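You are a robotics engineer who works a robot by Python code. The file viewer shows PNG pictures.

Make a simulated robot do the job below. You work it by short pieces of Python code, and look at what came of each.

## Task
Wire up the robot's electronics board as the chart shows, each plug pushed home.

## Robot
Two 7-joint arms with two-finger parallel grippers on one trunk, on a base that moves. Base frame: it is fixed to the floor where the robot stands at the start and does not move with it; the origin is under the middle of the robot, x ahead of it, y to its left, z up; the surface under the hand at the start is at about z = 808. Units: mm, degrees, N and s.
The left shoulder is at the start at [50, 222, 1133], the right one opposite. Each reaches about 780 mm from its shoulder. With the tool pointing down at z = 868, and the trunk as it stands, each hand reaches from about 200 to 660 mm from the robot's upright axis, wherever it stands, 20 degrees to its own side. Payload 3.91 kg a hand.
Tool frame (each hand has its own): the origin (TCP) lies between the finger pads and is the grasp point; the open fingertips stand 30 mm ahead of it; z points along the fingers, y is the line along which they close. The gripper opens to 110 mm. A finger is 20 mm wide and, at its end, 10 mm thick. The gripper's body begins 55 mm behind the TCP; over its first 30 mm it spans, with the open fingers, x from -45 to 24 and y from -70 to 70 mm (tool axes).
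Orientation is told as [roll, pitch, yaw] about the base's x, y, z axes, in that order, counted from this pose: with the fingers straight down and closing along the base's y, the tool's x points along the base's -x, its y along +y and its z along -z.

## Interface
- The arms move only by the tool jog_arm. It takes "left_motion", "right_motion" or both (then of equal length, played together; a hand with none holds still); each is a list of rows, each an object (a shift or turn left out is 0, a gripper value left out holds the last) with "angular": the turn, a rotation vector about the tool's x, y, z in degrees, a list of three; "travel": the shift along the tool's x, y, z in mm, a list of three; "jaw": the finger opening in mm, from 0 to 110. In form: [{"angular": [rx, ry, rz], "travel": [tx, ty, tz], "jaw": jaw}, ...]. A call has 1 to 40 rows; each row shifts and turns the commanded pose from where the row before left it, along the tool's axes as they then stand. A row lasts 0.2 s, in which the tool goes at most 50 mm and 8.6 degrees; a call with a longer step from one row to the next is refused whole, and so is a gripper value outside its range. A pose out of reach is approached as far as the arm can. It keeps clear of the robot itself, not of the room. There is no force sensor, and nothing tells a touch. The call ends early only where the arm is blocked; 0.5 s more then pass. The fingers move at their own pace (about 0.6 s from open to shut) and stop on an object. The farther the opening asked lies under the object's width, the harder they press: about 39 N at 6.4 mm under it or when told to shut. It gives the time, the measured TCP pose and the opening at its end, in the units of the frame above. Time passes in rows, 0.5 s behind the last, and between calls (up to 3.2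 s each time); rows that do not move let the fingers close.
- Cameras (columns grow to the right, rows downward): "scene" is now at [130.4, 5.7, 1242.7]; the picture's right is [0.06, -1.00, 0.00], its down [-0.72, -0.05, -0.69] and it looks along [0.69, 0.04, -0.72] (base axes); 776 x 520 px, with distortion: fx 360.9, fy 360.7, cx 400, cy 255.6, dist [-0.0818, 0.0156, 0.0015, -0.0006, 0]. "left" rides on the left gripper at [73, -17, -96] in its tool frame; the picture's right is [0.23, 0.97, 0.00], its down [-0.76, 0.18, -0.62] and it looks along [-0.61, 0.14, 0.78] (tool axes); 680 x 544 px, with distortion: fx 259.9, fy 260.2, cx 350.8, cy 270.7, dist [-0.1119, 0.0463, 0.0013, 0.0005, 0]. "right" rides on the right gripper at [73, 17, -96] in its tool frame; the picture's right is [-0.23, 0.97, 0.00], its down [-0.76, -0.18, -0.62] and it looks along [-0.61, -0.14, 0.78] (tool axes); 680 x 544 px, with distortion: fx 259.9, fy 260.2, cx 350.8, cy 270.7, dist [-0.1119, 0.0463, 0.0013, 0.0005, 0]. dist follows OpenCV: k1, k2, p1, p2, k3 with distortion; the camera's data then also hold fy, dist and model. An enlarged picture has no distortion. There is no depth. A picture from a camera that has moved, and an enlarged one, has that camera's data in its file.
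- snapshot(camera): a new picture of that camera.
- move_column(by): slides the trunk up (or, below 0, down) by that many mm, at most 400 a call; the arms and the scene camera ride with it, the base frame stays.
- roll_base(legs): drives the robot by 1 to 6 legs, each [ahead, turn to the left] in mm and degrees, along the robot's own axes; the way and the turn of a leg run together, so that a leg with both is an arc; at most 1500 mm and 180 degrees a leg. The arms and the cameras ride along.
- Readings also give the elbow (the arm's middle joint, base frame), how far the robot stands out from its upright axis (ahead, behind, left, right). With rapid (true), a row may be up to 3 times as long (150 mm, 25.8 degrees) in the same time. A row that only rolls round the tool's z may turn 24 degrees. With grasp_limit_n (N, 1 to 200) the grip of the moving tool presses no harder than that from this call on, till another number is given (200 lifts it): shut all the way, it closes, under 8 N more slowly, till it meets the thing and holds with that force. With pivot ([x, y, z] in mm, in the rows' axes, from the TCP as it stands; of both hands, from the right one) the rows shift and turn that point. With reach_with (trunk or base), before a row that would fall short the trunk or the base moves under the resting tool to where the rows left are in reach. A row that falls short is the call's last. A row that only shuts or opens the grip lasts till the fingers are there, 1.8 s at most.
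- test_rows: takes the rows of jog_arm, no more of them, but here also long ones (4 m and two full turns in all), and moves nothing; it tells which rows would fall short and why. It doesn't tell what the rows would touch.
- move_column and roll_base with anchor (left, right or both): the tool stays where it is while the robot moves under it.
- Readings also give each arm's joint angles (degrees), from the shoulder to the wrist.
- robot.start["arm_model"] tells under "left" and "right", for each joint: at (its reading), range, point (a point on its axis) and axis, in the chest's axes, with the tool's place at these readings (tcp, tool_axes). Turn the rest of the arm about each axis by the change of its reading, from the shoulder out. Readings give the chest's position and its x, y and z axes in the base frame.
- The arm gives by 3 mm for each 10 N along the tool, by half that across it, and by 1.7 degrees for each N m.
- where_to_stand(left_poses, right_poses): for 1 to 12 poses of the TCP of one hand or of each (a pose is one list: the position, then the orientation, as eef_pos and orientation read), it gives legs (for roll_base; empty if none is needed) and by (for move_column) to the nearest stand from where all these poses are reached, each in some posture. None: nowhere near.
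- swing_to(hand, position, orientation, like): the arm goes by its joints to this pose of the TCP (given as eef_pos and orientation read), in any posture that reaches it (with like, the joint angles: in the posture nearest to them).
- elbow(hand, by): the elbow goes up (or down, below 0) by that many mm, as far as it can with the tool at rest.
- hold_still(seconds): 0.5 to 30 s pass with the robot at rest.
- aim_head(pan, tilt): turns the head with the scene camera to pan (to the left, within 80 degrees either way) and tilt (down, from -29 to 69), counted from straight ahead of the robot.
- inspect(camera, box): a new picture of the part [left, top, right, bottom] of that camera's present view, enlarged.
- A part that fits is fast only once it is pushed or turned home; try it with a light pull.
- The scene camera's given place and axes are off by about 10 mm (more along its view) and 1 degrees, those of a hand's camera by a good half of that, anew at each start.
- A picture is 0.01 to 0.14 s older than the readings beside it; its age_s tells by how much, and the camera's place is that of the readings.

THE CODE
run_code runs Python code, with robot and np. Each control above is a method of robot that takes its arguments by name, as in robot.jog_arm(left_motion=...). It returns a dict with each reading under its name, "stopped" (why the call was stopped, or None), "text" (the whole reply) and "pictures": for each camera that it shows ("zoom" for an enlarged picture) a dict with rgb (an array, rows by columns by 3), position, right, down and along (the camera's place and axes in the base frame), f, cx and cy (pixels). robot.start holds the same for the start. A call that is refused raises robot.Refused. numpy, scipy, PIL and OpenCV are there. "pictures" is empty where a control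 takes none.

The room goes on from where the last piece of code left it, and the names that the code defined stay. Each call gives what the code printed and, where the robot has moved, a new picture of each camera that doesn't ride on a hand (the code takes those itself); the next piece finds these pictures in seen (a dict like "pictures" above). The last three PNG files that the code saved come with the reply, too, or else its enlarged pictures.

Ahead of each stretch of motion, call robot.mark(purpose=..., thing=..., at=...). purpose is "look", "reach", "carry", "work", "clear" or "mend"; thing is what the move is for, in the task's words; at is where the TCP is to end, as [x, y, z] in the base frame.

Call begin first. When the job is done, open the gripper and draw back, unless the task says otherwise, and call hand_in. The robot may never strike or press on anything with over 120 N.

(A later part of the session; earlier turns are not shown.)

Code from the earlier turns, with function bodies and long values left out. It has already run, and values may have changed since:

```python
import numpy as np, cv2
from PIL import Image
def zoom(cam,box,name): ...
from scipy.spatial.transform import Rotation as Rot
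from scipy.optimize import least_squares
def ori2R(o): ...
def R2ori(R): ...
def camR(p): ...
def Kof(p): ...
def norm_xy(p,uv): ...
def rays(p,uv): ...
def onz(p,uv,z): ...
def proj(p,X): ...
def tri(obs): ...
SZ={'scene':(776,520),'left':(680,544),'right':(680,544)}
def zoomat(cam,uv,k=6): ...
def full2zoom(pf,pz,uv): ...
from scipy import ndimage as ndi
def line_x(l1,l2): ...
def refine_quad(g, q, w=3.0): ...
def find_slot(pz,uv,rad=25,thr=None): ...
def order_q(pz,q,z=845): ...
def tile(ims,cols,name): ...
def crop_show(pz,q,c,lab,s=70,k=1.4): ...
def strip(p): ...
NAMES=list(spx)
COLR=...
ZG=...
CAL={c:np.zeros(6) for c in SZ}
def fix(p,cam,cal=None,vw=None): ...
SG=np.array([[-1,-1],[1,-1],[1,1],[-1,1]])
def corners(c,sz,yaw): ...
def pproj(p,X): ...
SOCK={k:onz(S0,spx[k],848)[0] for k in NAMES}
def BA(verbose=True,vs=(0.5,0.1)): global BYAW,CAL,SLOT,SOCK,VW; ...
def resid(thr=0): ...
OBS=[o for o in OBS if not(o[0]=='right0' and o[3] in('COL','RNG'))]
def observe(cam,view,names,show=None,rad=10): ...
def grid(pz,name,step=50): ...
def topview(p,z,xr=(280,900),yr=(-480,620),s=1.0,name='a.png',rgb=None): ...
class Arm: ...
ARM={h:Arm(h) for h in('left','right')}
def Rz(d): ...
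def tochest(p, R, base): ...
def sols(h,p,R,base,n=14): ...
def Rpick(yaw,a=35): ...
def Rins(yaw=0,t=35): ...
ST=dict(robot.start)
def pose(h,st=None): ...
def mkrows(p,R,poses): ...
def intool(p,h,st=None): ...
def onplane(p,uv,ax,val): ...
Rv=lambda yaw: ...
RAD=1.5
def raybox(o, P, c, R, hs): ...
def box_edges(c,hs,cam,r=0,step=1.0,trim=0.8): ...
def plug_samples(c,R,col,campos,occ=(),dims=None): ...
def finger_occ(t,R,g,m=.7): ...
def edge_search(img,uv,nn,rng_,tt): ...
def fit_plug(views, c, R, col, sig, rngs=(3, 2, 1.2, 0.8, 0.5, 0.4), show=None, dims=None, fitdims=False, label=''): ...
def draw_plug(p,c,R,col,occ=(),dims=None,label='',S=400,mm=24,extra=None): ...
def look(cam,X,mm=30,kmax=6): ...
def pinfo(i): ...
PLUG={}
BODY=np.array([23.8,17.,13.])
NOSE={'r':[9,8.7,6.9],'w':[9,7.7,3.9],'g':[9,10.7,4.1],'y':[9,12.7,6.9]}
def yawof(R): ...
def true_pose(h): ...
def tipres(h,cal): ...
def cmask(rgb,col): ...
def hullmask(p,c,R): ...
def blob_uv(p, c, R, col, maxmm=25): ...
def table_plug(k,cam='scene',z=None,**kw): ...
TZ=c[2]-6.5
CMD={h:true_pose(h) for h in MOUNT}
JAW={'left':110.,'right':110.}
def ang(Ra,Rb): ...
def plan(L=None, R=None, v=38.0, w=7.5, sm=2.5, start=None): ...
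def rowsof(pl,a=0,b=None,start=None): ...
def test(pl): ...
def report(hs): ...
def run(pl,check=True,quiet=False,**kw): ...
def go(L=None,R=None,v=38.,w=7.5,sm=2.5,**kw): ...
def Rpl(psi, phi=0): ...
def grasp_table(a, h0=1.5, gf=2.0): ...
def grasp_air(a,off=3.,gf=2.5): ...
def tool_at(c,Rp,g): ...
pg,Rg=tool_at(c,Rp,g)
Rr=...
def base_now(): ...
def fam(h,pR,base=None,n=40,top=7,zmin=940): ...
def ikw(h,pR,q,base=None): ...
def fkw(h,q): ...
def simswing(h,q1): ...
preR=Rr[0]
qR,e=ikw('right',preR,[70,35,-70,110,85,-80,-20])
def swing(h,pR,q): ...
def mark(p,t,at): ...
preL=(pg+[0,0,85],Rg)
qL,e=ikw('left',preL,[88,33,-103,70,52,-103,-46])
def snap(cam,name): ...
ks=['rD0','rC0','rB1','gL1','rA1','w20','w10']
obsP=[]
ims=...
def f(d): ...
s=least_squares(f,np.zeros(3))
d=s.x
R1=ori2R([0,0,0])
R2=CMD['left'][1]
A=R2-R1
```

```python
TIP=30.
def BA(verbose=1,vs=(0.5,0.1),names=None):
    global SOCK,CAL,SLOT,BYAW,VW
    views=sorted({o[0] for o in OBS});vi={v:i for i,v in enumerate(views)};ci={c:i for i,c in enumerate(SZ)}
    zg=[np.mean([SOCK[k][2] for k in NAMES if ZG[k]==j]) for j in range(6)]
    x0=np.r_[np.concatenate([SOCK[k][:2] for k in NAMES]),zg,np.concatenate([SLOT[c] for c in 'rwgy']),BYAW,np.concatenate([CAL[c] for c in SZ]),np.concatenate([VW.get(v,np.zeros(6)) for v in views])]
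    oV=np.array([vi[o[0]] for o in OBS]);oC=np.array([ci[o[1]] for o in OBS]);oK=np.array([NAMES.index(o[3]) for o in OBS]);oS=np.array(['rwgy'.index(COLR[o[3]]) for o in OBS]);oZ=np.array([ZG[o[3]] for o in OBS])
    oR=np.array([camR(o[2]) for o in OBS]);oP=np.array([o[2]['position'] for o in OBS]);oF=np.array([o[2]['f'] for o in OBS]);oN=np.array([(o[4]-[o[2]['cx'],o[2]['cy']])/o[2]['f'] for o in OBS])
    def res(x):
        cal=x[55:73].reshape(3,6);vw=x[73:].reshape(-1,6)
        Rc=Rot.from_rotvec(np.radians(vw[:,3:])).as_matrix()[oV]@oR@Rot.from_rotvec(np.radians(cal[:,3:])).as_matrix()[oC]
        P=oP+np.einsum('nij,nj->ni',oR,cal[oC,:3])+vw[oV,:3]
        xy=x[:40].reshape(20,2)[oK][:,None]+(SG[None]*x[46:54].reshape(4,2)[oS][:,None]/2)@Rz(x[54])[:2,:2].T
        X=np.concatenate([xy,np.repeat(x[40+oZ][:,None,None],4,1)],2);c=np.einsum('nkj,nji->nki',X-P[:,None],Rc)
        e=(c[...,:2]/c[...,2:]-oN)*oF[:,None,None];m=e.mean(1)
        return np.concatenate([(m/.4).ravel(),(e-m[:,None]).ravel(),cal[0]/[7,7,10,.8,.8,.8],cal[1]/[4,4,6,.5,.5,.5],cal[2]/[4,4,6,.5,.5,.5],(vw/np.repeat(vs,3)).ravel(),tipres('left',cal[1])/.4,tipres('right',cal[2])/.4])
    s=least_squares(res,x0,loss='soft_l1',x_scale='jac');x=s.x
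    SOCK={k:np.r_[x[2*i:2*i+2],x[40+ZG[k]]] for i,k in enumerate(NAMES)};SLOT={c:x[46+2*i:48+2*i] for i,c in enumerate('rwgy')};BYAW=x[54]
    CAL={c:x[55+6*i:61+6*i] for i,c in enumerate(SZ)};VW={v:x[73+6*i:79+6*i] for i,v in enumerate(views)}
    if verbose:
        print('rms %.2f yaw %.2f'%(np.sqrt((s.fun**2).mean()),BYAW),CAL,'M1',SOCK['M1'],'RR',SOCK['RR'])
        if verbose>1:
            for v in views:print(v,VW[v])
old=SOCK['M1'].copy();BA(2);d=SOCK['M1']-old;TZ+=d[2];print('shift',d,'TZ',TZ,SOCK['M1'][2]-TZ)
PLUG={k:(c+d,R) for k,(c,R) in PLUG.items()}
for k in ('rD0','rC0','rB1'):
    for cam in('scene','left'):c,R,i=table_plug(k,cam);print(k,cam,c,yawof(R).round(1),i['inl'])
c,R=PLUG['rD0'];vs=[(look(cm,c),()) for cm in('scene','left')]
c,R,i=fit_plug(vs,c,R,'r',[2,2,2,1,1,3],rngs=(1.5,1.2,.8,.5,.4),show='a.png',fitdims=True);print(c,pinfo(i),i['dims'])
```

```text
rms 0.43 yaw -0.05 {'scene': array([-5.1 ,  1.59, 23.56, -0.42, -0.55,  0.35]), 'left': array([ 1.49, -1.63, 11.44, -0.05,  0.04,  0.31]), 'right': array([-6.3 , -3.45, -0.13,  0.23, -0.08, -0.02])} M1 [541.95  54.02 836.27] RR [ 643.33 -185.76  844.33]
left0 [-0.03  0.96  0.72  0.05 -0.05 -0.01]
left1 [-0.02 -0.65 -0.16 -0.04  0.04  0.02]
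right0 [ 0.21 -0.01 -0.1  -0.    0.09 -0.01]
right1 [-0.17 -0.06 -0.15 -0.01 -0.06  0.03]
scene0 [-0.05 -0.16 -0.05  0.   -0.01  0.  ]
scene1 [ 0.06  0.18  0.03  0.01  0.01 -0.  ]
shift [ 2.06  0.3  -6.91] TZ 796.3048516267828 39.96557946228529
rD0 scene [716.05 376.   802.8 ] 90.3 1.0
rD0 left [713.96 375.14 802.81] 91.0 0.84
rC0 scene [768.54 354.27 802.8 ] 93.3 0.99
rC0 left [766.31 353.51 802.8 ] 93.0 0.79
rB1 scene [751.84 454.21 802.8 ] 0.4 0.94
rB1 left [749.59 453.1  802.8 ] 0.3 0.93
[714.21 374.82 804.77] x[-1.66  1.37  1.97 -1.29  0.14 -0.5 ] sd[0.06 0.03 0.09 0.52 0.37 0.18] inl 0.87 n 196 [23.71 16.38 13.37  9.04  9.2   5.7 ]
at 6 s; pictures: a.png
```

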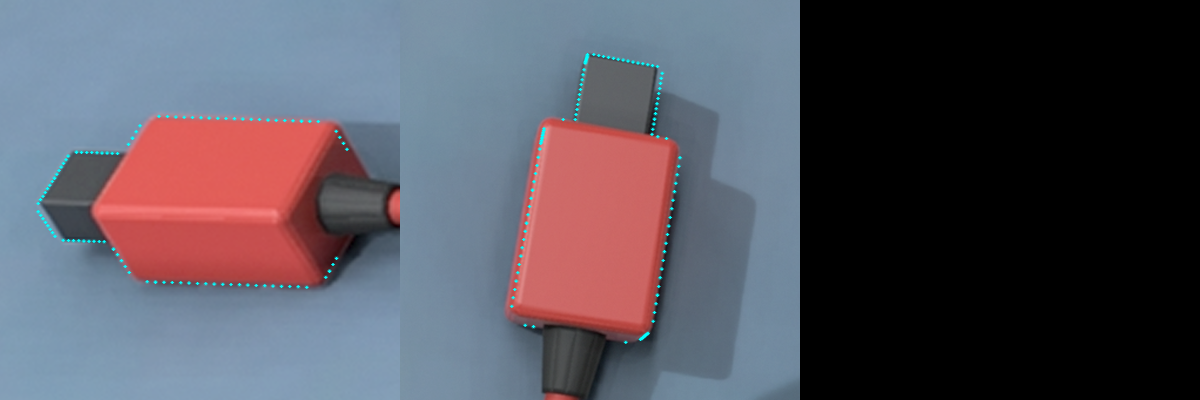

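```python
def feats(rgb,col):
    g=ndi.gaussian_filter(rgb.astype(float),(.9,.9,0));lum=np.sqrt(g+8)*20
    if col=='w':return lum,lum
    g2=ndi.gaussian_filter(rgb.astype(float),(1.2,1.2,0))+12;ch=g2/g2.sum(2,keepdims=True)*330
    return ch+.12*lum,lum
def fit_plug(views,c,R,col,sig,rngs=(1.5,1.,.7,.5,.4),show=None,dims=None,fitdims=False,label='',prior=None):
    c0,R0_=(np.array(c,float),R.copy()) if prior is None else prior;sig=np.array(sig,float)
    x=np.r_[R0_.T@(c-c0),Rot.from_matrix(R0_.T@R).as_rotvec(degrees=True)]
    body,nose,rad=dims or (BODY,NOSE[col],RAD);d0=np.r_[body,nose];dd=np.zeros(6)
    ims=[feats(v[0]['rgb'],col) for v in views]
    def P_(x):return c0+R0_@x[:3],R0_@Rot.from_rotvec(np.radians(x[3:6])).as_matrix()
    for rg in rngs:
        c,R=P_(x);M=[];dm=d0+dd;tot=0
        for (p,occ),im in zip(views,ims):
            P,T,N,isn=plug_samples(c,R,col,p['position'],occ,(dm[:3],dm[3:],rad))
            if len(P)==0:continue
            Pw=P@R.T+c;uv=pproj(p,Pw);tt=pproj(p,Pw+.1*T@R.T)-uv;ln=np.linalg.norm(tt,axis=1,keepdims=True);tt/=ln;nn=np.c_[tt[:,1],-tt[:,0]]
            sc=p['f']/((c-p['position'])@p['along']);o1,s1=edge_search(im[0],uv,nn,max(2.,rg*sc),tt);o2,s2=edge_search(im[1],uv,nn,max(2.,rg*sc),tt)
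            off=np.where(isn,o2,o1);st=np.where(isn,s2,s1);fs=np.minimum(1,ln[:,0]/(.1*sc))
            H,W=im[0].shape[:2];ins=(uv[:,0]>3)&(uv[:,0]<W-3)&(uv[:,1]>3)&(uv[:,1]<H-3)&(fs>.25);k=(st>2.0)&ins;tot+=ins.sum()
            M.append((p,P[k],(uv+off[:,None]*nn)[k],nn[k],(np.minimum(1,st/10)*fs)[k]**.5/max(.6,.07*sc),isn[k],sc))
        def res(z):
            c,R=P_(z);out=[];e=z[6:]-dd if fitdims else np.zeros(6)
            for p,P,m,nn,w,isn,sc in M:
                Q=P.copy();Q[~isn]*=1+e[:3]/dm[:3]
                Q[isn,0]=(Q[isn,0]-dm[0]/2)*(1+e[3]/dm[3])+(dm[0]+e[0])/2;Q[isn,1:]*=1+e[4:]/dm[4:]
                out.append(((pproj(p,Q@R.T+c)-m)*nn).sum(1)*w)
            return np.concatenate(out)
        z=np.r_[x,dd] if fitdims else x.copy();sg=np.r_[sig,[.5]*6] if fitdims else sig
        for it in range(6):
            r0=res(z);J=np.array([(res(z+1e-3*e)-r0)/1e-3 for e in np.eye(len(z))]).T
            k=max(1.2,rg*4 if it<3 else rg*2.5);w=1/(1+(r0/k)**2)/4
            Hs=(J.T*w)@J+np.diag(1/sg**2);z=z-np.linalg.solve(Hs,(J.T*w)@r0+z/sg**2)
        x=z[:6]
        if fitdims:dd=z[6:]
    c,R=P_(x);r0=res(z);info=dict(x=x,sd=np.sqrt(np.diag(np.linalg.inv(Hs)))[:6],inl=round(float((np.abs(r0)<1.5).sum()/max(tot,1)),2),n=len(r0),dims=d0+dd)
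    dm=d0+dd;info['ims']=[draw_plug(p,c,R,col,occ,(dm[:3],dm[3:],rad),label) for p,occ in views]
    if show:tile(info['ims'],3,show)
    return c,R,info
for k in ('rD0','rC0','rB1','gL1','w20','rA1'):
    c,R,i=table_plug(k,'left');p=look('left',c,22)
    c2,R2,i=fit_plug([(p,())],c,R,k[0],[2,2,.01,.01,.01,3],fitdims=True);print(k,c2,yawof(R2).round(1),i['inl'],i['dims'])
    PLUG[k]=(c2,R2)
```

```text
rD0 [714.01 375.69 802.8 ] 90.9 0.93 [23.05 17.2  12.93  8.86  8.11  6.84]
rC0 [766.3  353.43 802.8 ] 93.0 0.98 [24.19 16.89 12.92  8.88  8.69  7.06]
rB1 [749.69 453.06 802.81] 0.3 0.92 [24.07 17.17 12.9   8.77  8.57  7.21]
gL1 [718.47 513.77 802.8 ] -0.1 0.97 [23.82 16.93 13.05  9.15 10.69  4.3 ]
w20 [795.23 494.64 802.81] 92.7 1.0 [24.16 17.09 13.03  8.76  7.65  3.77]
rA1 [799.15 547.74 802.8 ] -0.0 0.97 [23.85 16.96 13.12  8.98  8.54  6.97]
at 6 s; pictures: 337_zoom.png, 339_zoom.png, 341_zoom.png
```

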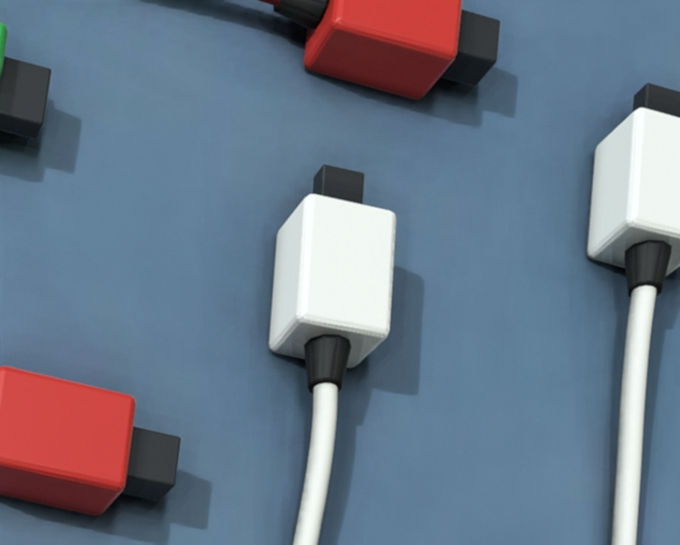

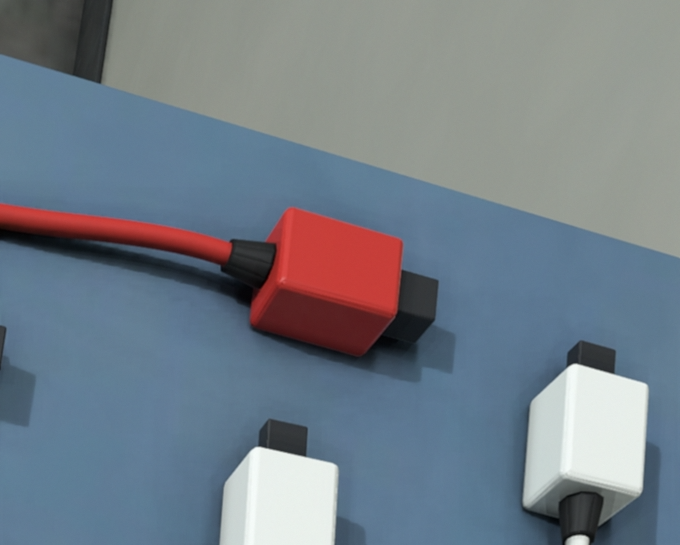

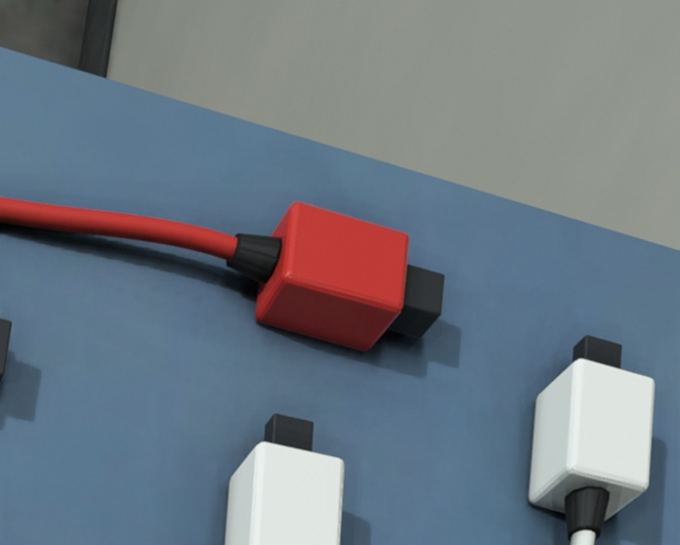

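```python
BODY=np.array([24.,17.,13.]);NOSE={'r':[8.9,8.65,6.8],'w':[8.9,7.65,3.8],'g':[8.9,10.65,4.2],'y':[8.9,12.65,6.8]}
c,Rp=PLUG['rD0'];c=c+[0,-.4,0];g=grasp_table(42);pg,Rg=tool_at(c,Rp,g)
mark('reach','red lead for M1 - rear right motor',pg)
go([(pg+[0,0,40],Rg,45),(pg+[0,0,10],Rg,36)],v=25)
def occ_of(h):
    t,R=true_pose(h);return finger_occ(t,R,ST[h+'_finger_gap'])
p=look('left',c,24);oc=occ_of('left')
c2,R2,i=fit_plug([(p,oc)],c,Rp,'r',[3,3,4,.3,.3,3],show='b.png');print(c2,yawof(R2),pinfo(i))
snap('left','a.png');z=look('scene',c+[0,-20,20],70);Image.fromarray(z['rgb']).save('c.png')
```

```text
rows 6 t 7.9 chest z 1132.1
 left: cmd [714.29 356.31 835.31] err [-0.5   0.56  1.22] rot [0.1  0.06 0.09] eef-err [-0.09 -0.11  0.79] gap 36.3 q [  77   31 -102   65   50 -100  -49] elb [ 490  357 1069]
[713.43 376.25 801.77] 90.72745209417214 x[ 0.97  0.56 -1.03 -0.13 -0.06 -0.13] sd[0.21 0.05 0.49 0.29 0.29 0.12] inl 0.69 n 100
at 8 s; pictures: scene, b.png, a.png, c.png
```

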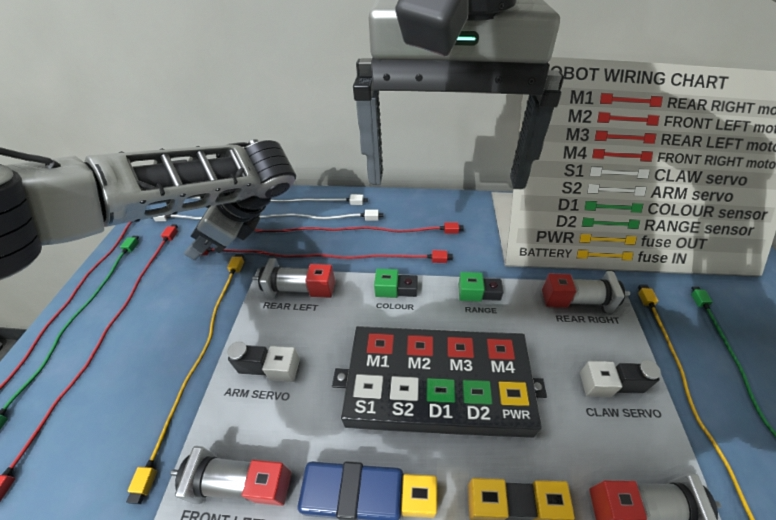

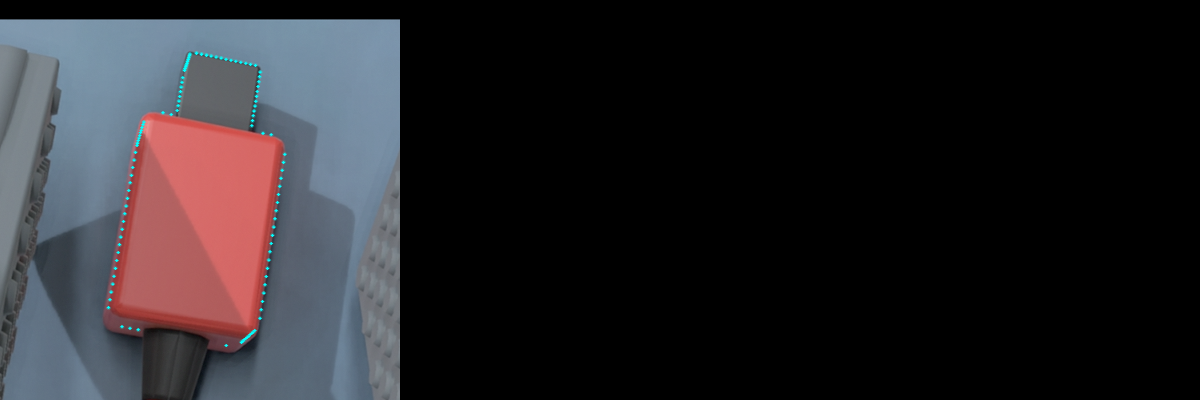

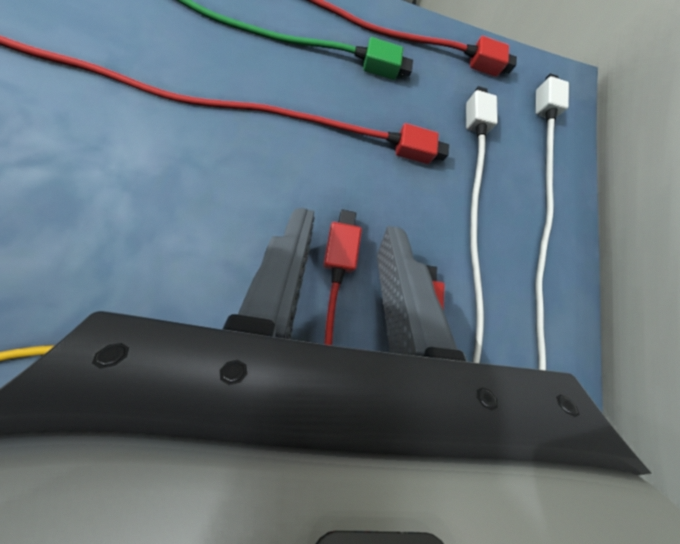

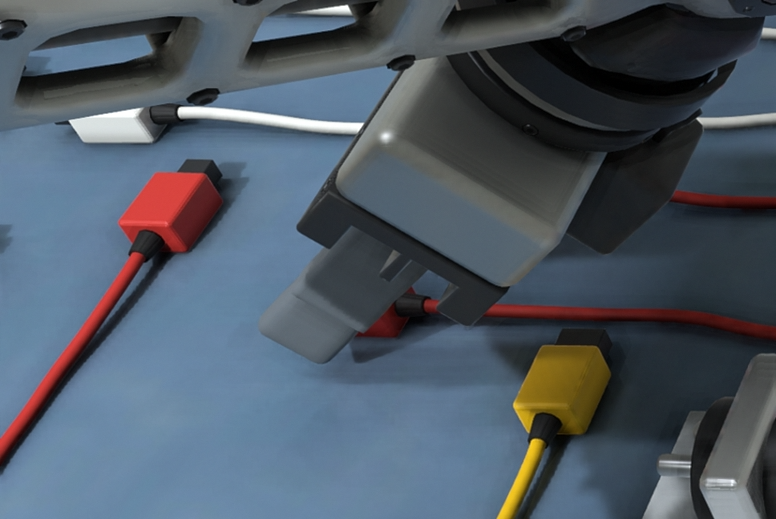

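```python
def grip(h,jaw,n=1):
    res=robot.jog_arm(**{h+'_motion':[{'jaw':float(jaw)}]*n});ST.update(res);JAW[h]=float(jaw);print('t',res['time'],res['stopped']);report([h])
c=np.array([714.0,375.6,802.6]);pg,Rg=tool_at(c,Rp,g)
pl=plan([(pg,Rg,32)],v=8,sm=1);pl['left']+=[(pg,Rg,32.),(pg,Rg,5.),(pg,Rg,5.)]
run(pl)
p=look('left',c,20);oc=occ_of('left');t,R=true_pose('left')
c2,R2,i=fit_plug([(p,oc)],c,Rp,'r',[2,2,2,1,1,2],show='b.png');print(c2,yawof(R2),pinfo(i));print('in tool',R.T@(c2-t),'expected',-g[1].T@g[0])
Image.fromarray(p['rgb']).save('a.png');z=look('scene',c+[0,-10,10],40);Image.fromarray(z['rgb']).save('c.png')
```

```text
rows 6 t 9.5 chest z 1132.1
 left: cmd [714.28 356.62 825.11] err [0.2  0.15 2.09] rot [ 0.38 -0.09  0.14] eef-err [ 0.02 -0.02  2.39] gap 15.8 q [  76   30 -102   64   50  -99  -49] elb [ 488  352 1062]
[714.48 375.99 803.49] 90.09554258897602 x[ 0.38 -0.49  0.89 -1.32 -0.83 -0.77] sd[0.42 0.22 0.98 0.72 0.74 0.58] inl 0.77 n 48
in tool [-4.95  0.29 30.11] expected [-4.02  0.   29.17]
at 10 s; pictures: scene, b.png, a.png, c.png
```

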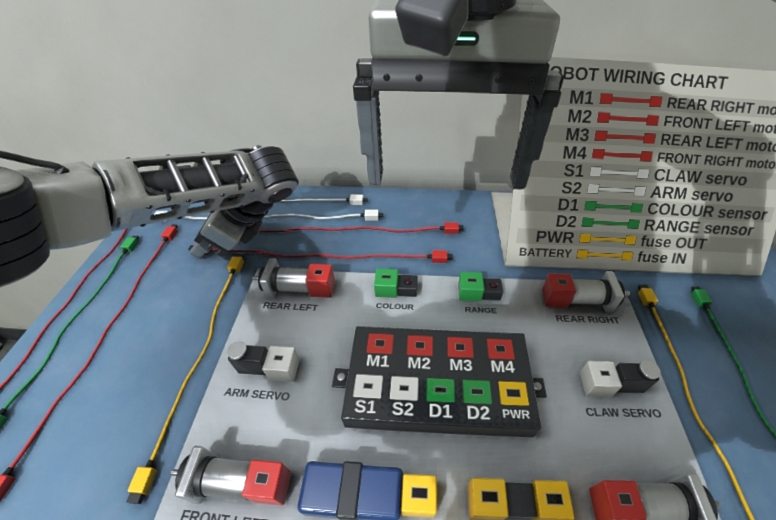

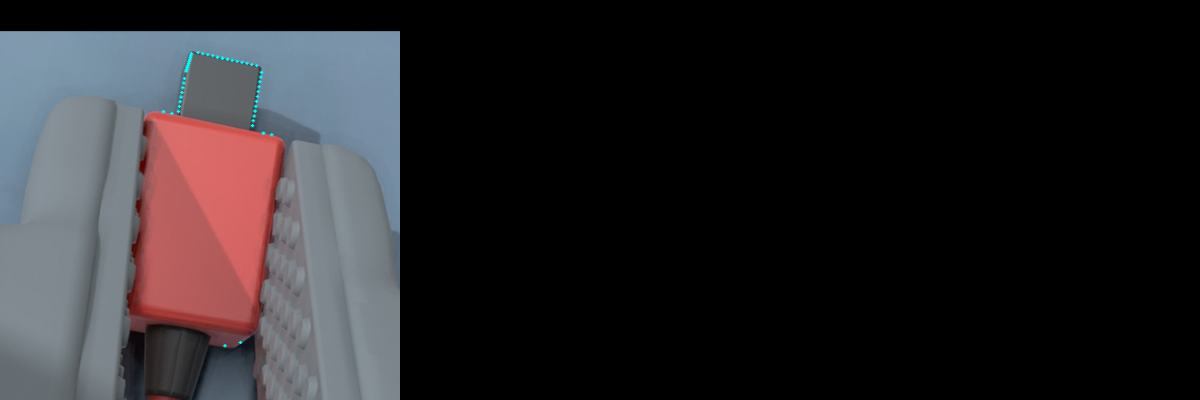

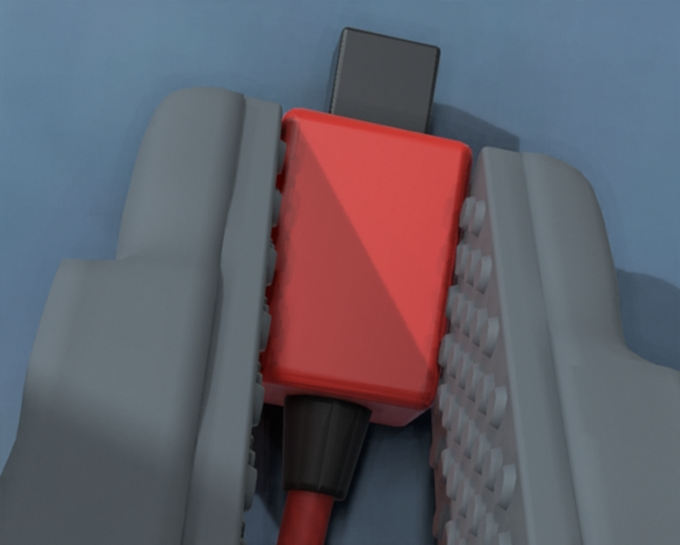

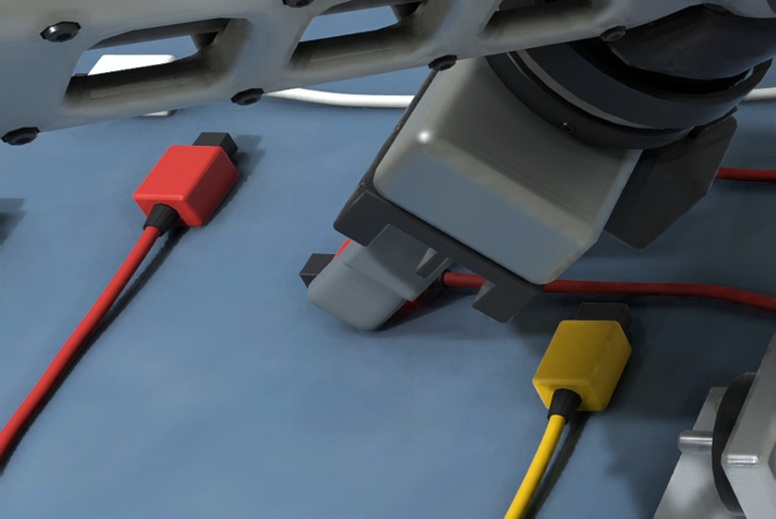

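```python
TIPX=np.array([[x,55.9*s,29.8] for s in(-1,1) for x in(9.8,-9.8)])
old=SOCK['M1'].copy();BA();d=SOCK['M1']-old;TZ=SOCK['M1'][2]-40;print(d,TZ);PLUG={k:(c+d,R) for k,(c,R) in PLUG.items()}
INH={}
def inhand(h,col,show=None,extra=(),sig=(1.5,.4,1.5,1,2,1)):
    t,R=true_pose(h);ci,Ri=INH[h];c,Rp=t+R@ci,R@Ri
    oc=[(t+R@[0,s*(8.5+.6+8),-13],R,np.array([10.3,8,43.3])) for s in(-1,1)]
    vs=[(look(h,c+Rp@[4,0,0],20),oc)]+[(look(cm,c,22),oc) for cm in extra]
    c2,R2,i=fit_plug(vs,c,Rp,col,sig,show=show,label=h);return (R.T@(c2-t),R.T@R2),i
INH['left']=(np.array([-4.5,0,29.6]),g[1].T);INH['left'],i=inhand('left','r','b.png');print(INH['left'][0],pinfo(i))
ga=grasp_air(30);preR=tool_at([590,-120,990],Rpl(270,90),ga);qR,e=ikw('right',preR,[74,48,-62,111,100,-85,-28]);print(qR,e)
mark('reach','other plug of the red lead',preR[0]);swing('right',preR,qR)
L=[tool_at([714,370,830],Rpl(90,0),g),tool_at([714,335,885],Rpl(90,15),g),tool_at([714,200,1000],Rpl(90,65),g),tool_at([712,60,1070],Rpl(90,90),g),tool_at([690,60,1150],Rpl(90,90),g),tool_at([610,80,1190],Rpl(90,90),g)]
print(test(plan(L)))
print(test(plan(L+[tool_at([542,54,900],Rpl(180,90),g),tool_at([542,54,850],Rpl(180,90),g)])))
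print(test(plan(None,[tool_at([600,10,950],Rpl(270,90),ga),tool_at([642,-186,900],Rpl(180,90),ga),tool_at([642,-186,858],Rpl(180,90),ga)])))
```

```text
rms 0.42 yaw -0.07 {'scene': array([-5.34,  1.05, 21.45, -0.42, -0.54,  0.35]), 'left': array([ 1.55, -1.3 ,  9.31, -0.05,  0.03,  0.31]), 'right': array([-6.4 , -3.16, -2.4 ,  0.23, -0.09, -0.01])} M1 [540.7   54.1  838.39] RR [ 641.97 -185.57  846.45]
[-1.25  0.08  2.12] 798.3890679776932
[-4.87  0.28 30.22] x[ 0.21 -0.28 -0.69 -1.56 -2.02 -0.92] sd[0.28 0.11 0.69 0.58 0.8  0.22] inl 0.71 n 79
[ 73.07  50.64 -60.18 111.48 101.56 -83.52 -30.87] 0.002807584433650492
t 14.3 None
 right: cmd [ 590.   -129.34 1011.48] err [-0.68  0.4   0.  ] rot [-0.27  0.18 -0.14] eef-err [-0.4  -1.06  0.62] gap 110.0 q [ 72  50 -60 111 101 -84 -31] elb [ 423 -441 1079]
every row is in reach
every row is in reach
every row is in reach
at 14 s; pictures: scene, b.png
```

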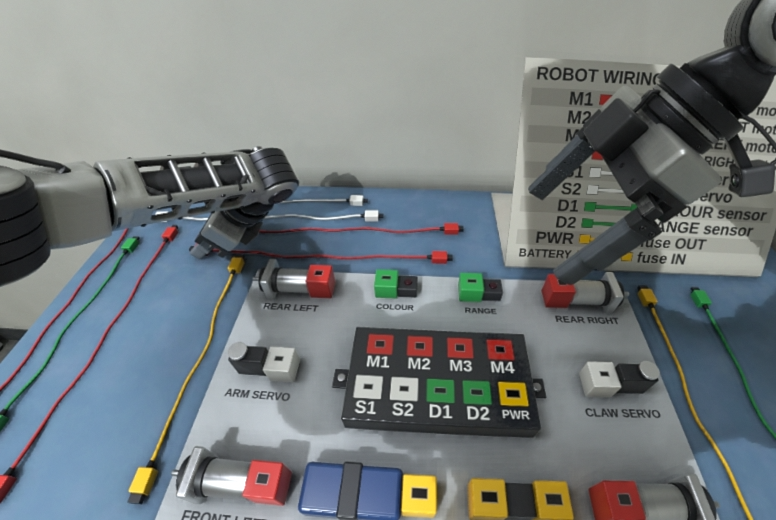

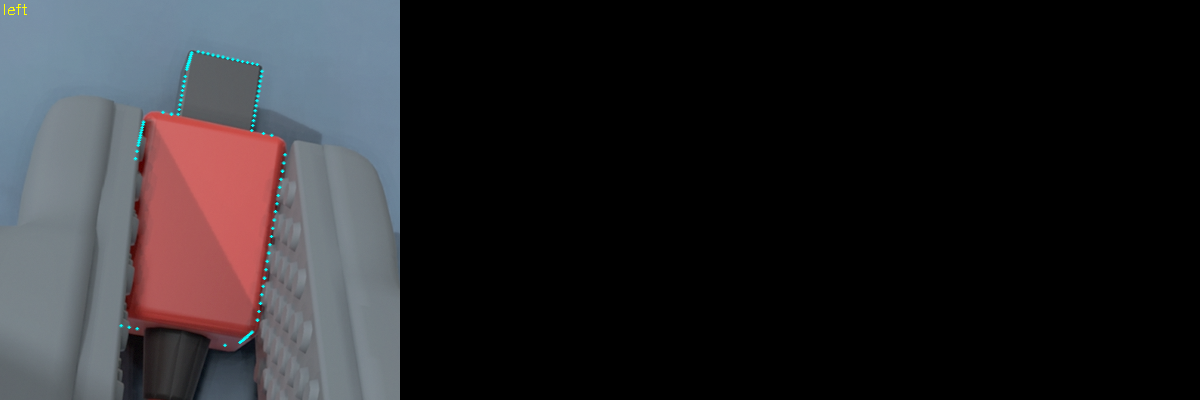

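```python
print(observe('right','right2',NAMES,None,rad=22).keys());BA()
mark('carry','red lead for M1 - rear right motor',L[-1][0])
go(L,v=[20,35,38,35,30,28],sm=4)
snap('right','a.png');snap('left','b.png');
```

```text
dict_keys(['M1', 'M2', 'M3', 'S1', 'S2', 'D1', 'D2', 'PWR', 'FL', 'BAT', 'FIN', 'RL', 'COL', 'RNG', 'ARM'])
rms 0.42 yaw -0.10 {'scene': array([-5.48,  1.3 , 21.34, -0.42, -0.51,  0.39]), 'left': array([ 1.6 , -1.31,  9.31, -0.05,  0.  ,  0.35]), 'right': array([-6.46, -3.24, -2.48,  0.2 , -0.1 ,  0.01])} M1 [540.36  53.94 838.4 ] RR [ 641.42 -185.75  846.42]
rows 25 t 19.6 chest z 1132.1
 left: cmd [ 610.    102.51 1208.99] err [-0.88 -1.03 -1.53] rot [-0.06  0.22 -0.04] eef-err [-0.7  -0.11 -1.79] gap 15.8 q [ 94  40 -53  91 118 -93 -26] elb [ 470  404 1162]
at 20 s; pictures: scene, a.png, b.png
```

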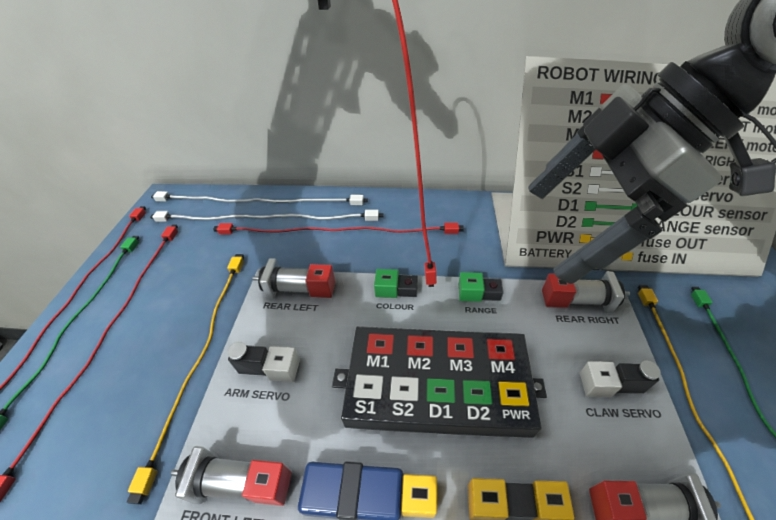

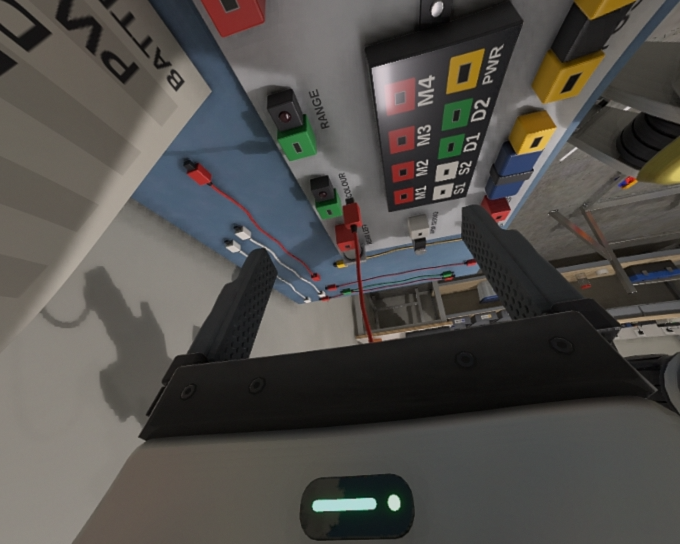

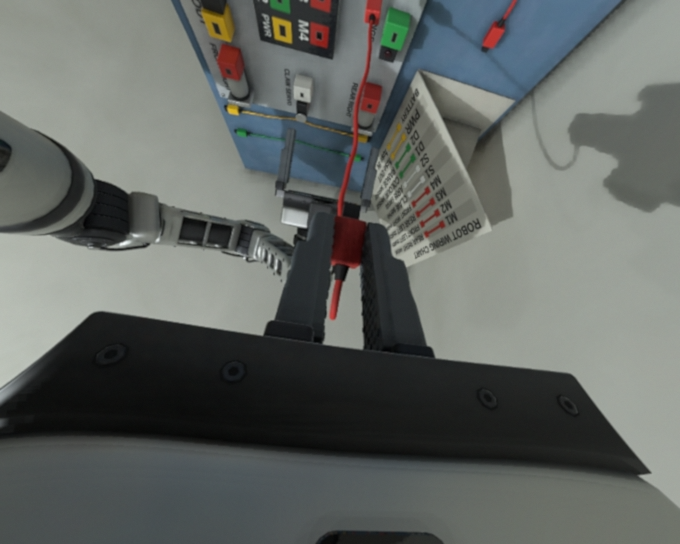

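```python
ps=snap('scene','a.png');pr=snap('right','b.png')
c,e=tri([(fix(ps,'scene'),(430,273)),(fix(pr,'right'),(351,212))]);print(c,e)
def hanging(c,Rp,col,cams=('scene','right'),maxmm=30,show='c.png',yaws=(-30,-15,0,15,30),mm=40):
    vs=[look(cm,c,mm) for cm in cams];b=[blob_uv(p,c,Rp,col,maxmm) for p in vs]
    c1,e=tri([(p,u[0]) for p,u in zip(vs,b)]);print(' blob',c1,np.array(e),[round(float(u[1]),2) for u in b])
    vs=[(look(cm,c1,24),occ_of(cm) if cm!='scene' else occ_of('left')+occ_of('right')) for cm in cams];best=None
    for y in yaws:
        o=fit_plug(vs,c1,Rz(y)@Rp,col,[3,3,3,20,10,10],rngs=(2.5,1.8,1.2,.8,.5,.4))
        if best is None or o[2]['inl']>best[2]['inl']:best=o
    c2,R2,i=best
    if show:tile(i['ims'],3,show)
    print(' plug',c2,'nose',R2[:,0],'top-face yaw %.1f'%np.degrees(np.arctan2(R2[1,2],R2[0,2])),'inl',i['inl'],'sd',i['sd']);return c2,R2
cB,RB=hanging(c,Rpl(270,90),'r')
```

```text
[609.41  -3.58 888.87] [np.float64(1.9649517312642926), np.float64(1.9649517312641829)]
 blob [618.44  28.74 889.22] [8.77 8.77] [0.55, 0.82]
 plug [617.73  29.81 888.03] nose [ 0.12 -0.01 -0.99] top-face yaw -84.9 inl 0.28 sd [0.37 0.23 0.26 2.24 0.46 0.55]
at 24 s; pictures: a.png, b.png, c.png
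```

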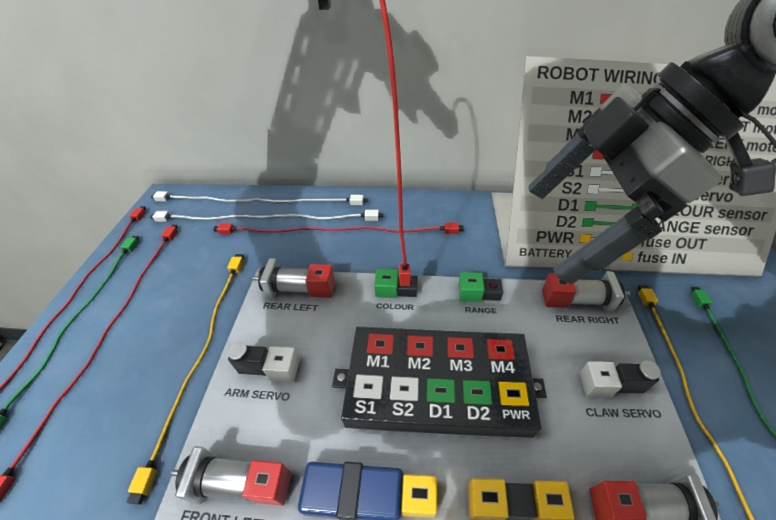

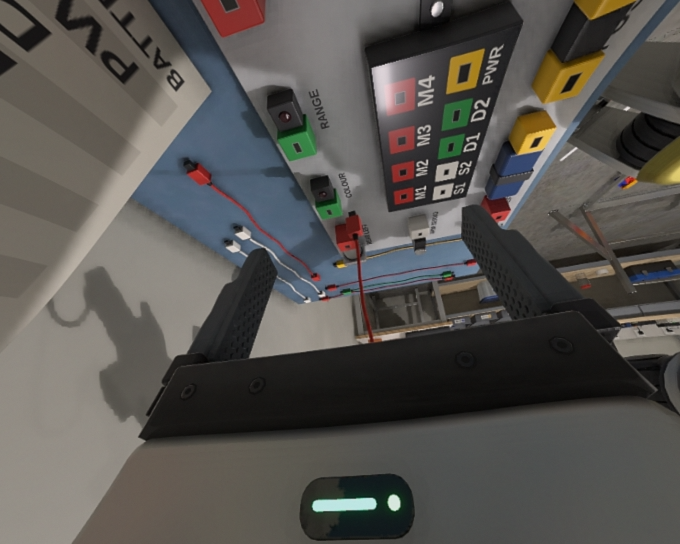

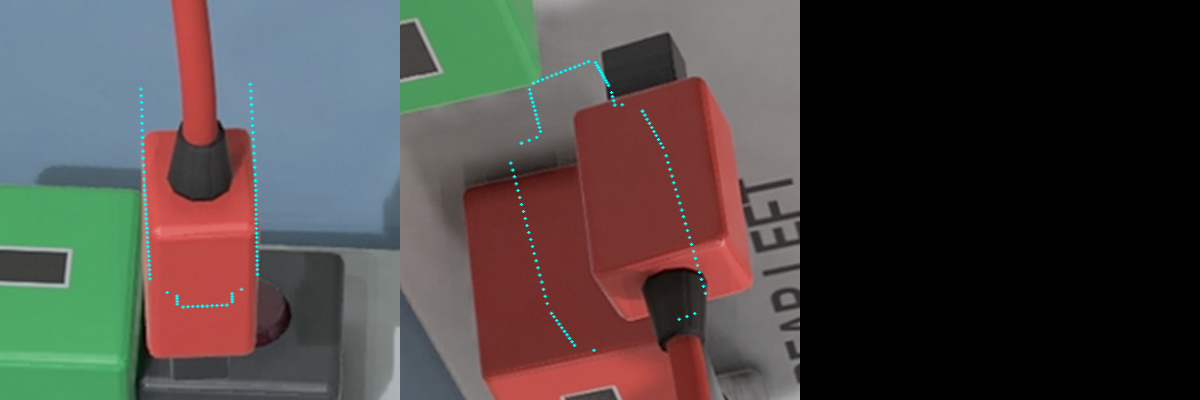

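```python
for j in range(3):
    p=look('scene',np.array([610,20,885.]),50);print(blob_uv(p,np.array([610,20,885.]),Rpl(270,90),'r',40),p['age_s'])
Image.fromarray(p['rgb']).save('a.png')
p2=look('right',np.array([610,20,885.]),50);Image.fromarray(p2['rgb']).save('b.png')
p3=snap('left','c.png')
```

```text
(array([346., 255.]), np.float32(0.7943111)) 0.032
(array([346., 255.]), np.float32(0.7942372)) 0.032
(array([346., 255.]), np.float32(0.7950007)) 0.032
at 24 s; pictures: a.png, b.png, c.png
```

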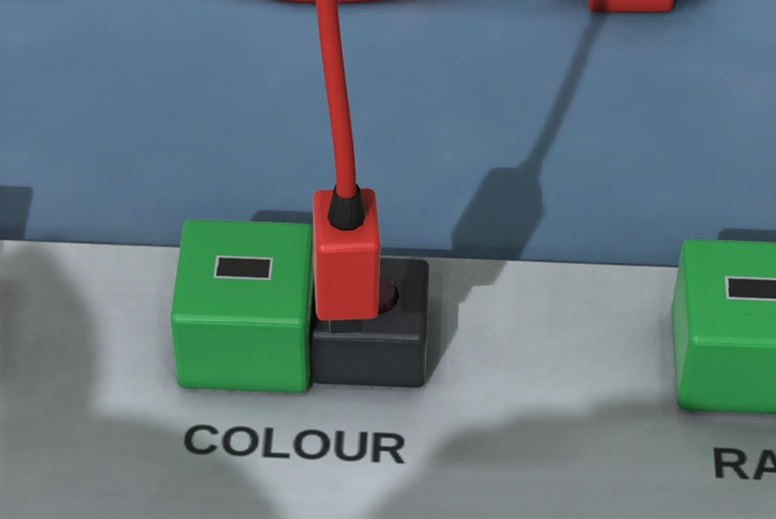

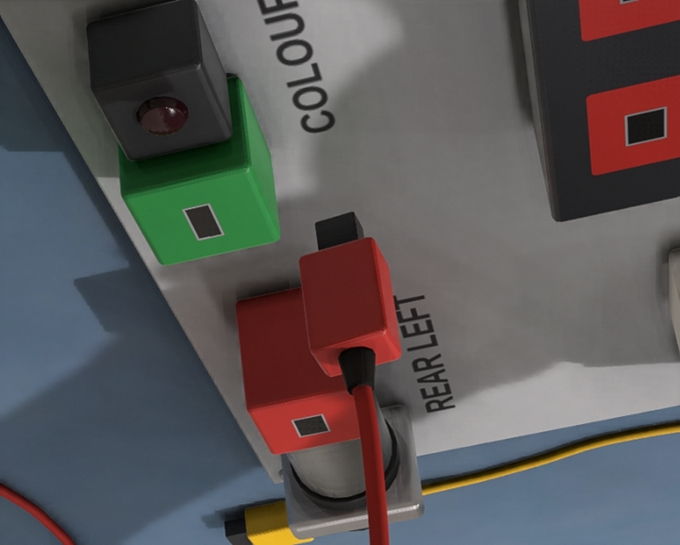

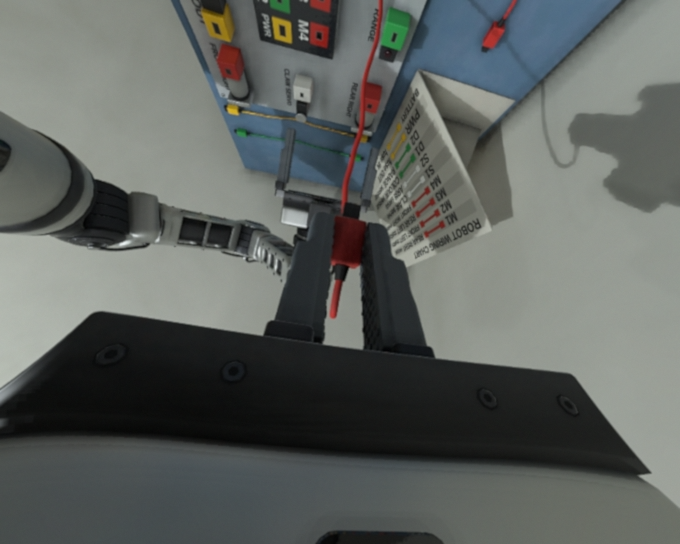

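```python
c,e=tri([(p,(346,255)),(p2,(350,305))]);print(c,e)
def hangfit(c1,Rp,col,cams=('scene','right'),show='c.png',yaws=(-20,0,20),sig=(3,3,3,20,10,10)):
    oc=occ_of('left')+occ_of('right');vs=[(look(cm,c1,24),oc) for cm in cams];best=None
    for y in yaws:
        o=fit_plug(vs,c1,Rz(y)@Rp,col,sig,rngs=(2.5,1.8,1.2,.8,.5,.4))
        if best is None or o[2]['inl']>best[2]['inl']:best=o
    c2,R2,i=best
    if show:tile(i['ims'],3,show)
    print(' plug',c2,'nose',R2[:,0],'top-face yaw %.1f'%np.degrees(np.arctan2(R2[1,2],R2[0,2])),'inl',i['inl'],'sd',i['sd']);return c2,R2
cB,RB=hangfit(c,Rpl(270,90),'r',show='a.png')
pgR=tool_at(cB,RB,ga);pre=(pgR[0]+[0,-38,22],Rpl(270,90)@ga[1],50)
mark('reach','other plug of the red lead',pgR[0]);go(None,[pre],v=30,sm=3)
vs=[look(cm,cB,35) for cm in('scene','right')];b=[blob_uv(p_,cB,RB,'r',12) for p_ in vs];c1,e=tri([(p_,u[0]) for p_,u in zip(vs,b)]);print(c1,e,b)
cB2,RB2=hangfit(c1,RB,'r',yaws=(0,),show='b.png');snap('right','c.png');
```

```text
[610.4   29.4  885.37] [np.float64(0.20367061455574215), np.float64(0.2036706145558246)]
 plug [610.44  29.69 885.9 ] nose [ 0.02  0.02 -1.  ] top-face yaw -84.0 inl 0.79 sd [0.08 0.05 0.04 0.36 0.22 0.23]
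rows 8 t 26.0 chest z 1132.1
 right: cmd [611.05 -18.02 929.21] err [1.46 0.01 0.38] rot [-0.26  0.21 -0.04] eef-err [2.25 0.12 1.09] gap 50.3 q [ 67  31 -68 102  85 -76 -25] elb [ 476 -359 1035]
[611.55  33.17 882.95] [np.float64(0.13572417034061887), np.float64(0.13572417034071232)] [(array([370., 262.]), np.float32(0.83843637)), (array([334., 271.]), np.float32(0.8115844))]
 plug [611.53  33.46 882.61] nose [ 0.01  0.02 -1.  ] top-face yaw -83.9 inl 0.84 sd [0.05 0.03 0.04 0.27 0.2  0.14]
at 26 s; pictures: scene, a.png, b.png, c.png
```

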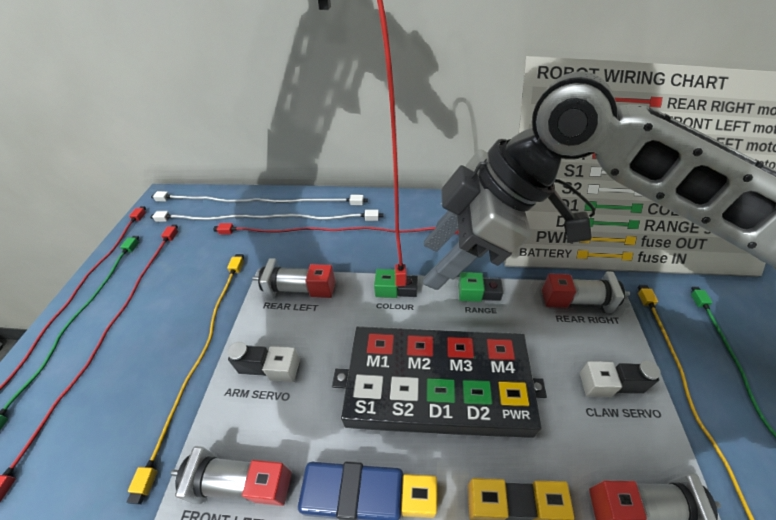

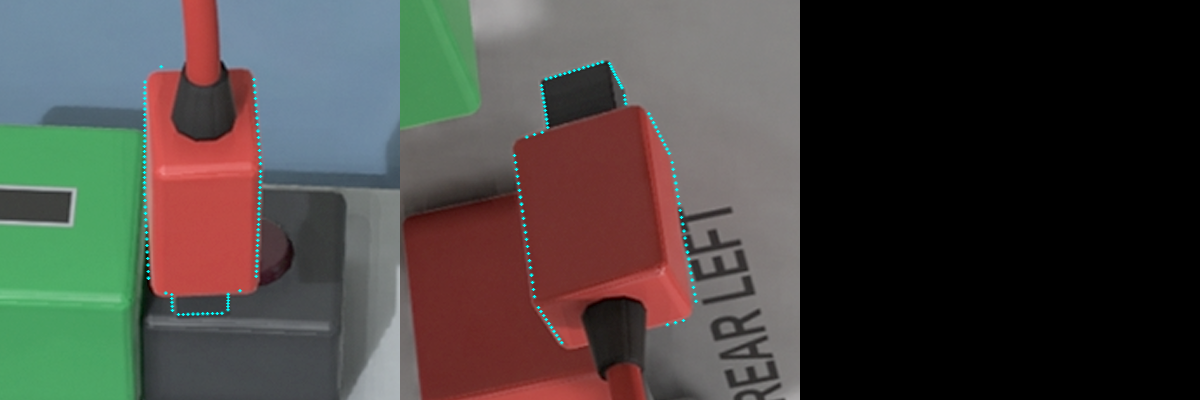

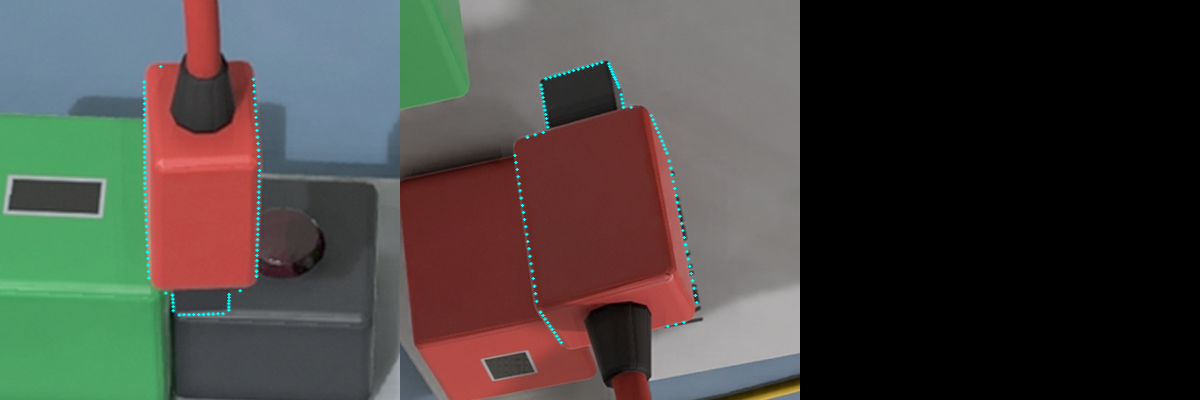

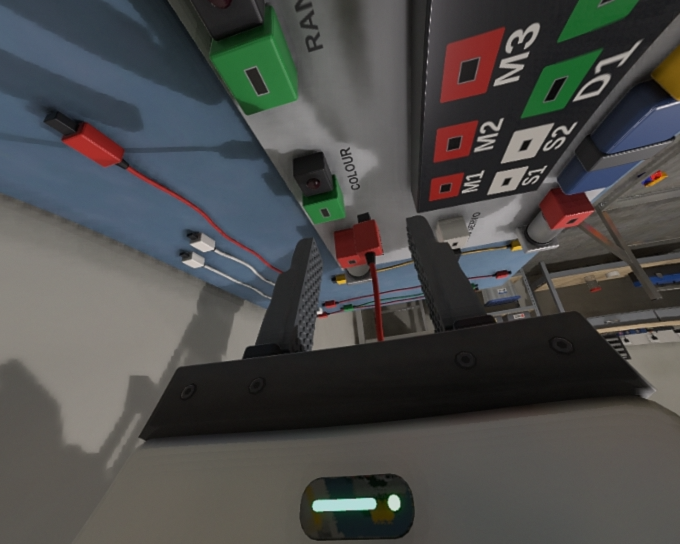

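```python
def remeasure(c,R,col,cams=('scene','right'),maxmm=12,show='a.png',yaws=(0,)):
    vs=[look(cm,c,35) for cm in cams];b=[blob_uv(p_,c,R,col,maxmm) for p_ in vs];c1,e=tri([(p_,u[0]) for p_,u in zip(vs,b)]);print(' blob',c1,np.array(e),[round(float(u[1]),2) for u in b])
    return hangfit(c1,R,col,cams,yaws=yaws,show=show)
cB,RB=remeasure(cB2,RB2,'r')
pgR=tool_at(cB+[0,.3,-.4],RB,ga)
pl=plan(None,[(pgR[0],pgR[1],34)],v=18,sm=2);pl['right']+=[pgR+(34.,),pgR+(5.,),pgR+(5.,)]
run(pl)
INH['right']=(-ga[1].T@ga[0],ga[1].T);print(INH['right'][0])
INH['right'],i=inhand('right','r','b.png',extra=('scene',),sig=(2,.5,2,2,4,2));print(INH['right'][0],pinfo(i))
```

```text
blob [611.62  33.3  882.67] [0.31 0.31] [0.83, 0.83]
 plug [611.53  33.46 882.61] nose [ 0.01  0.02 -1.  ] top-face yaw -83.9 inl 0.84 sd [0.05 0.03 0.04 0.27 0.2  0.14]
rows 8 t 28.2 chest z 1132.5
 right: cmd [612.3   24.09 903.53] err [0.48 2.73 0.6 ] rot [-0.27  0.01  0.13] eef-err [1.8  1.01 0.97] gap 16.0 q [ 66  24 -71  95  84 -73 -32] elb [ 485 -326 1025]
[ 2.65  0.   23.27]
[ 1.6  -0.51 23.53] x[-0.31  0.51 -1.04  1.7  -1.79 -0.3 ] sd[0.19 0.06 0.36 0.41 0.68 0.18] inl 0.59 n 98
at 28 s; pictures: scene, a.png, b.png
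```

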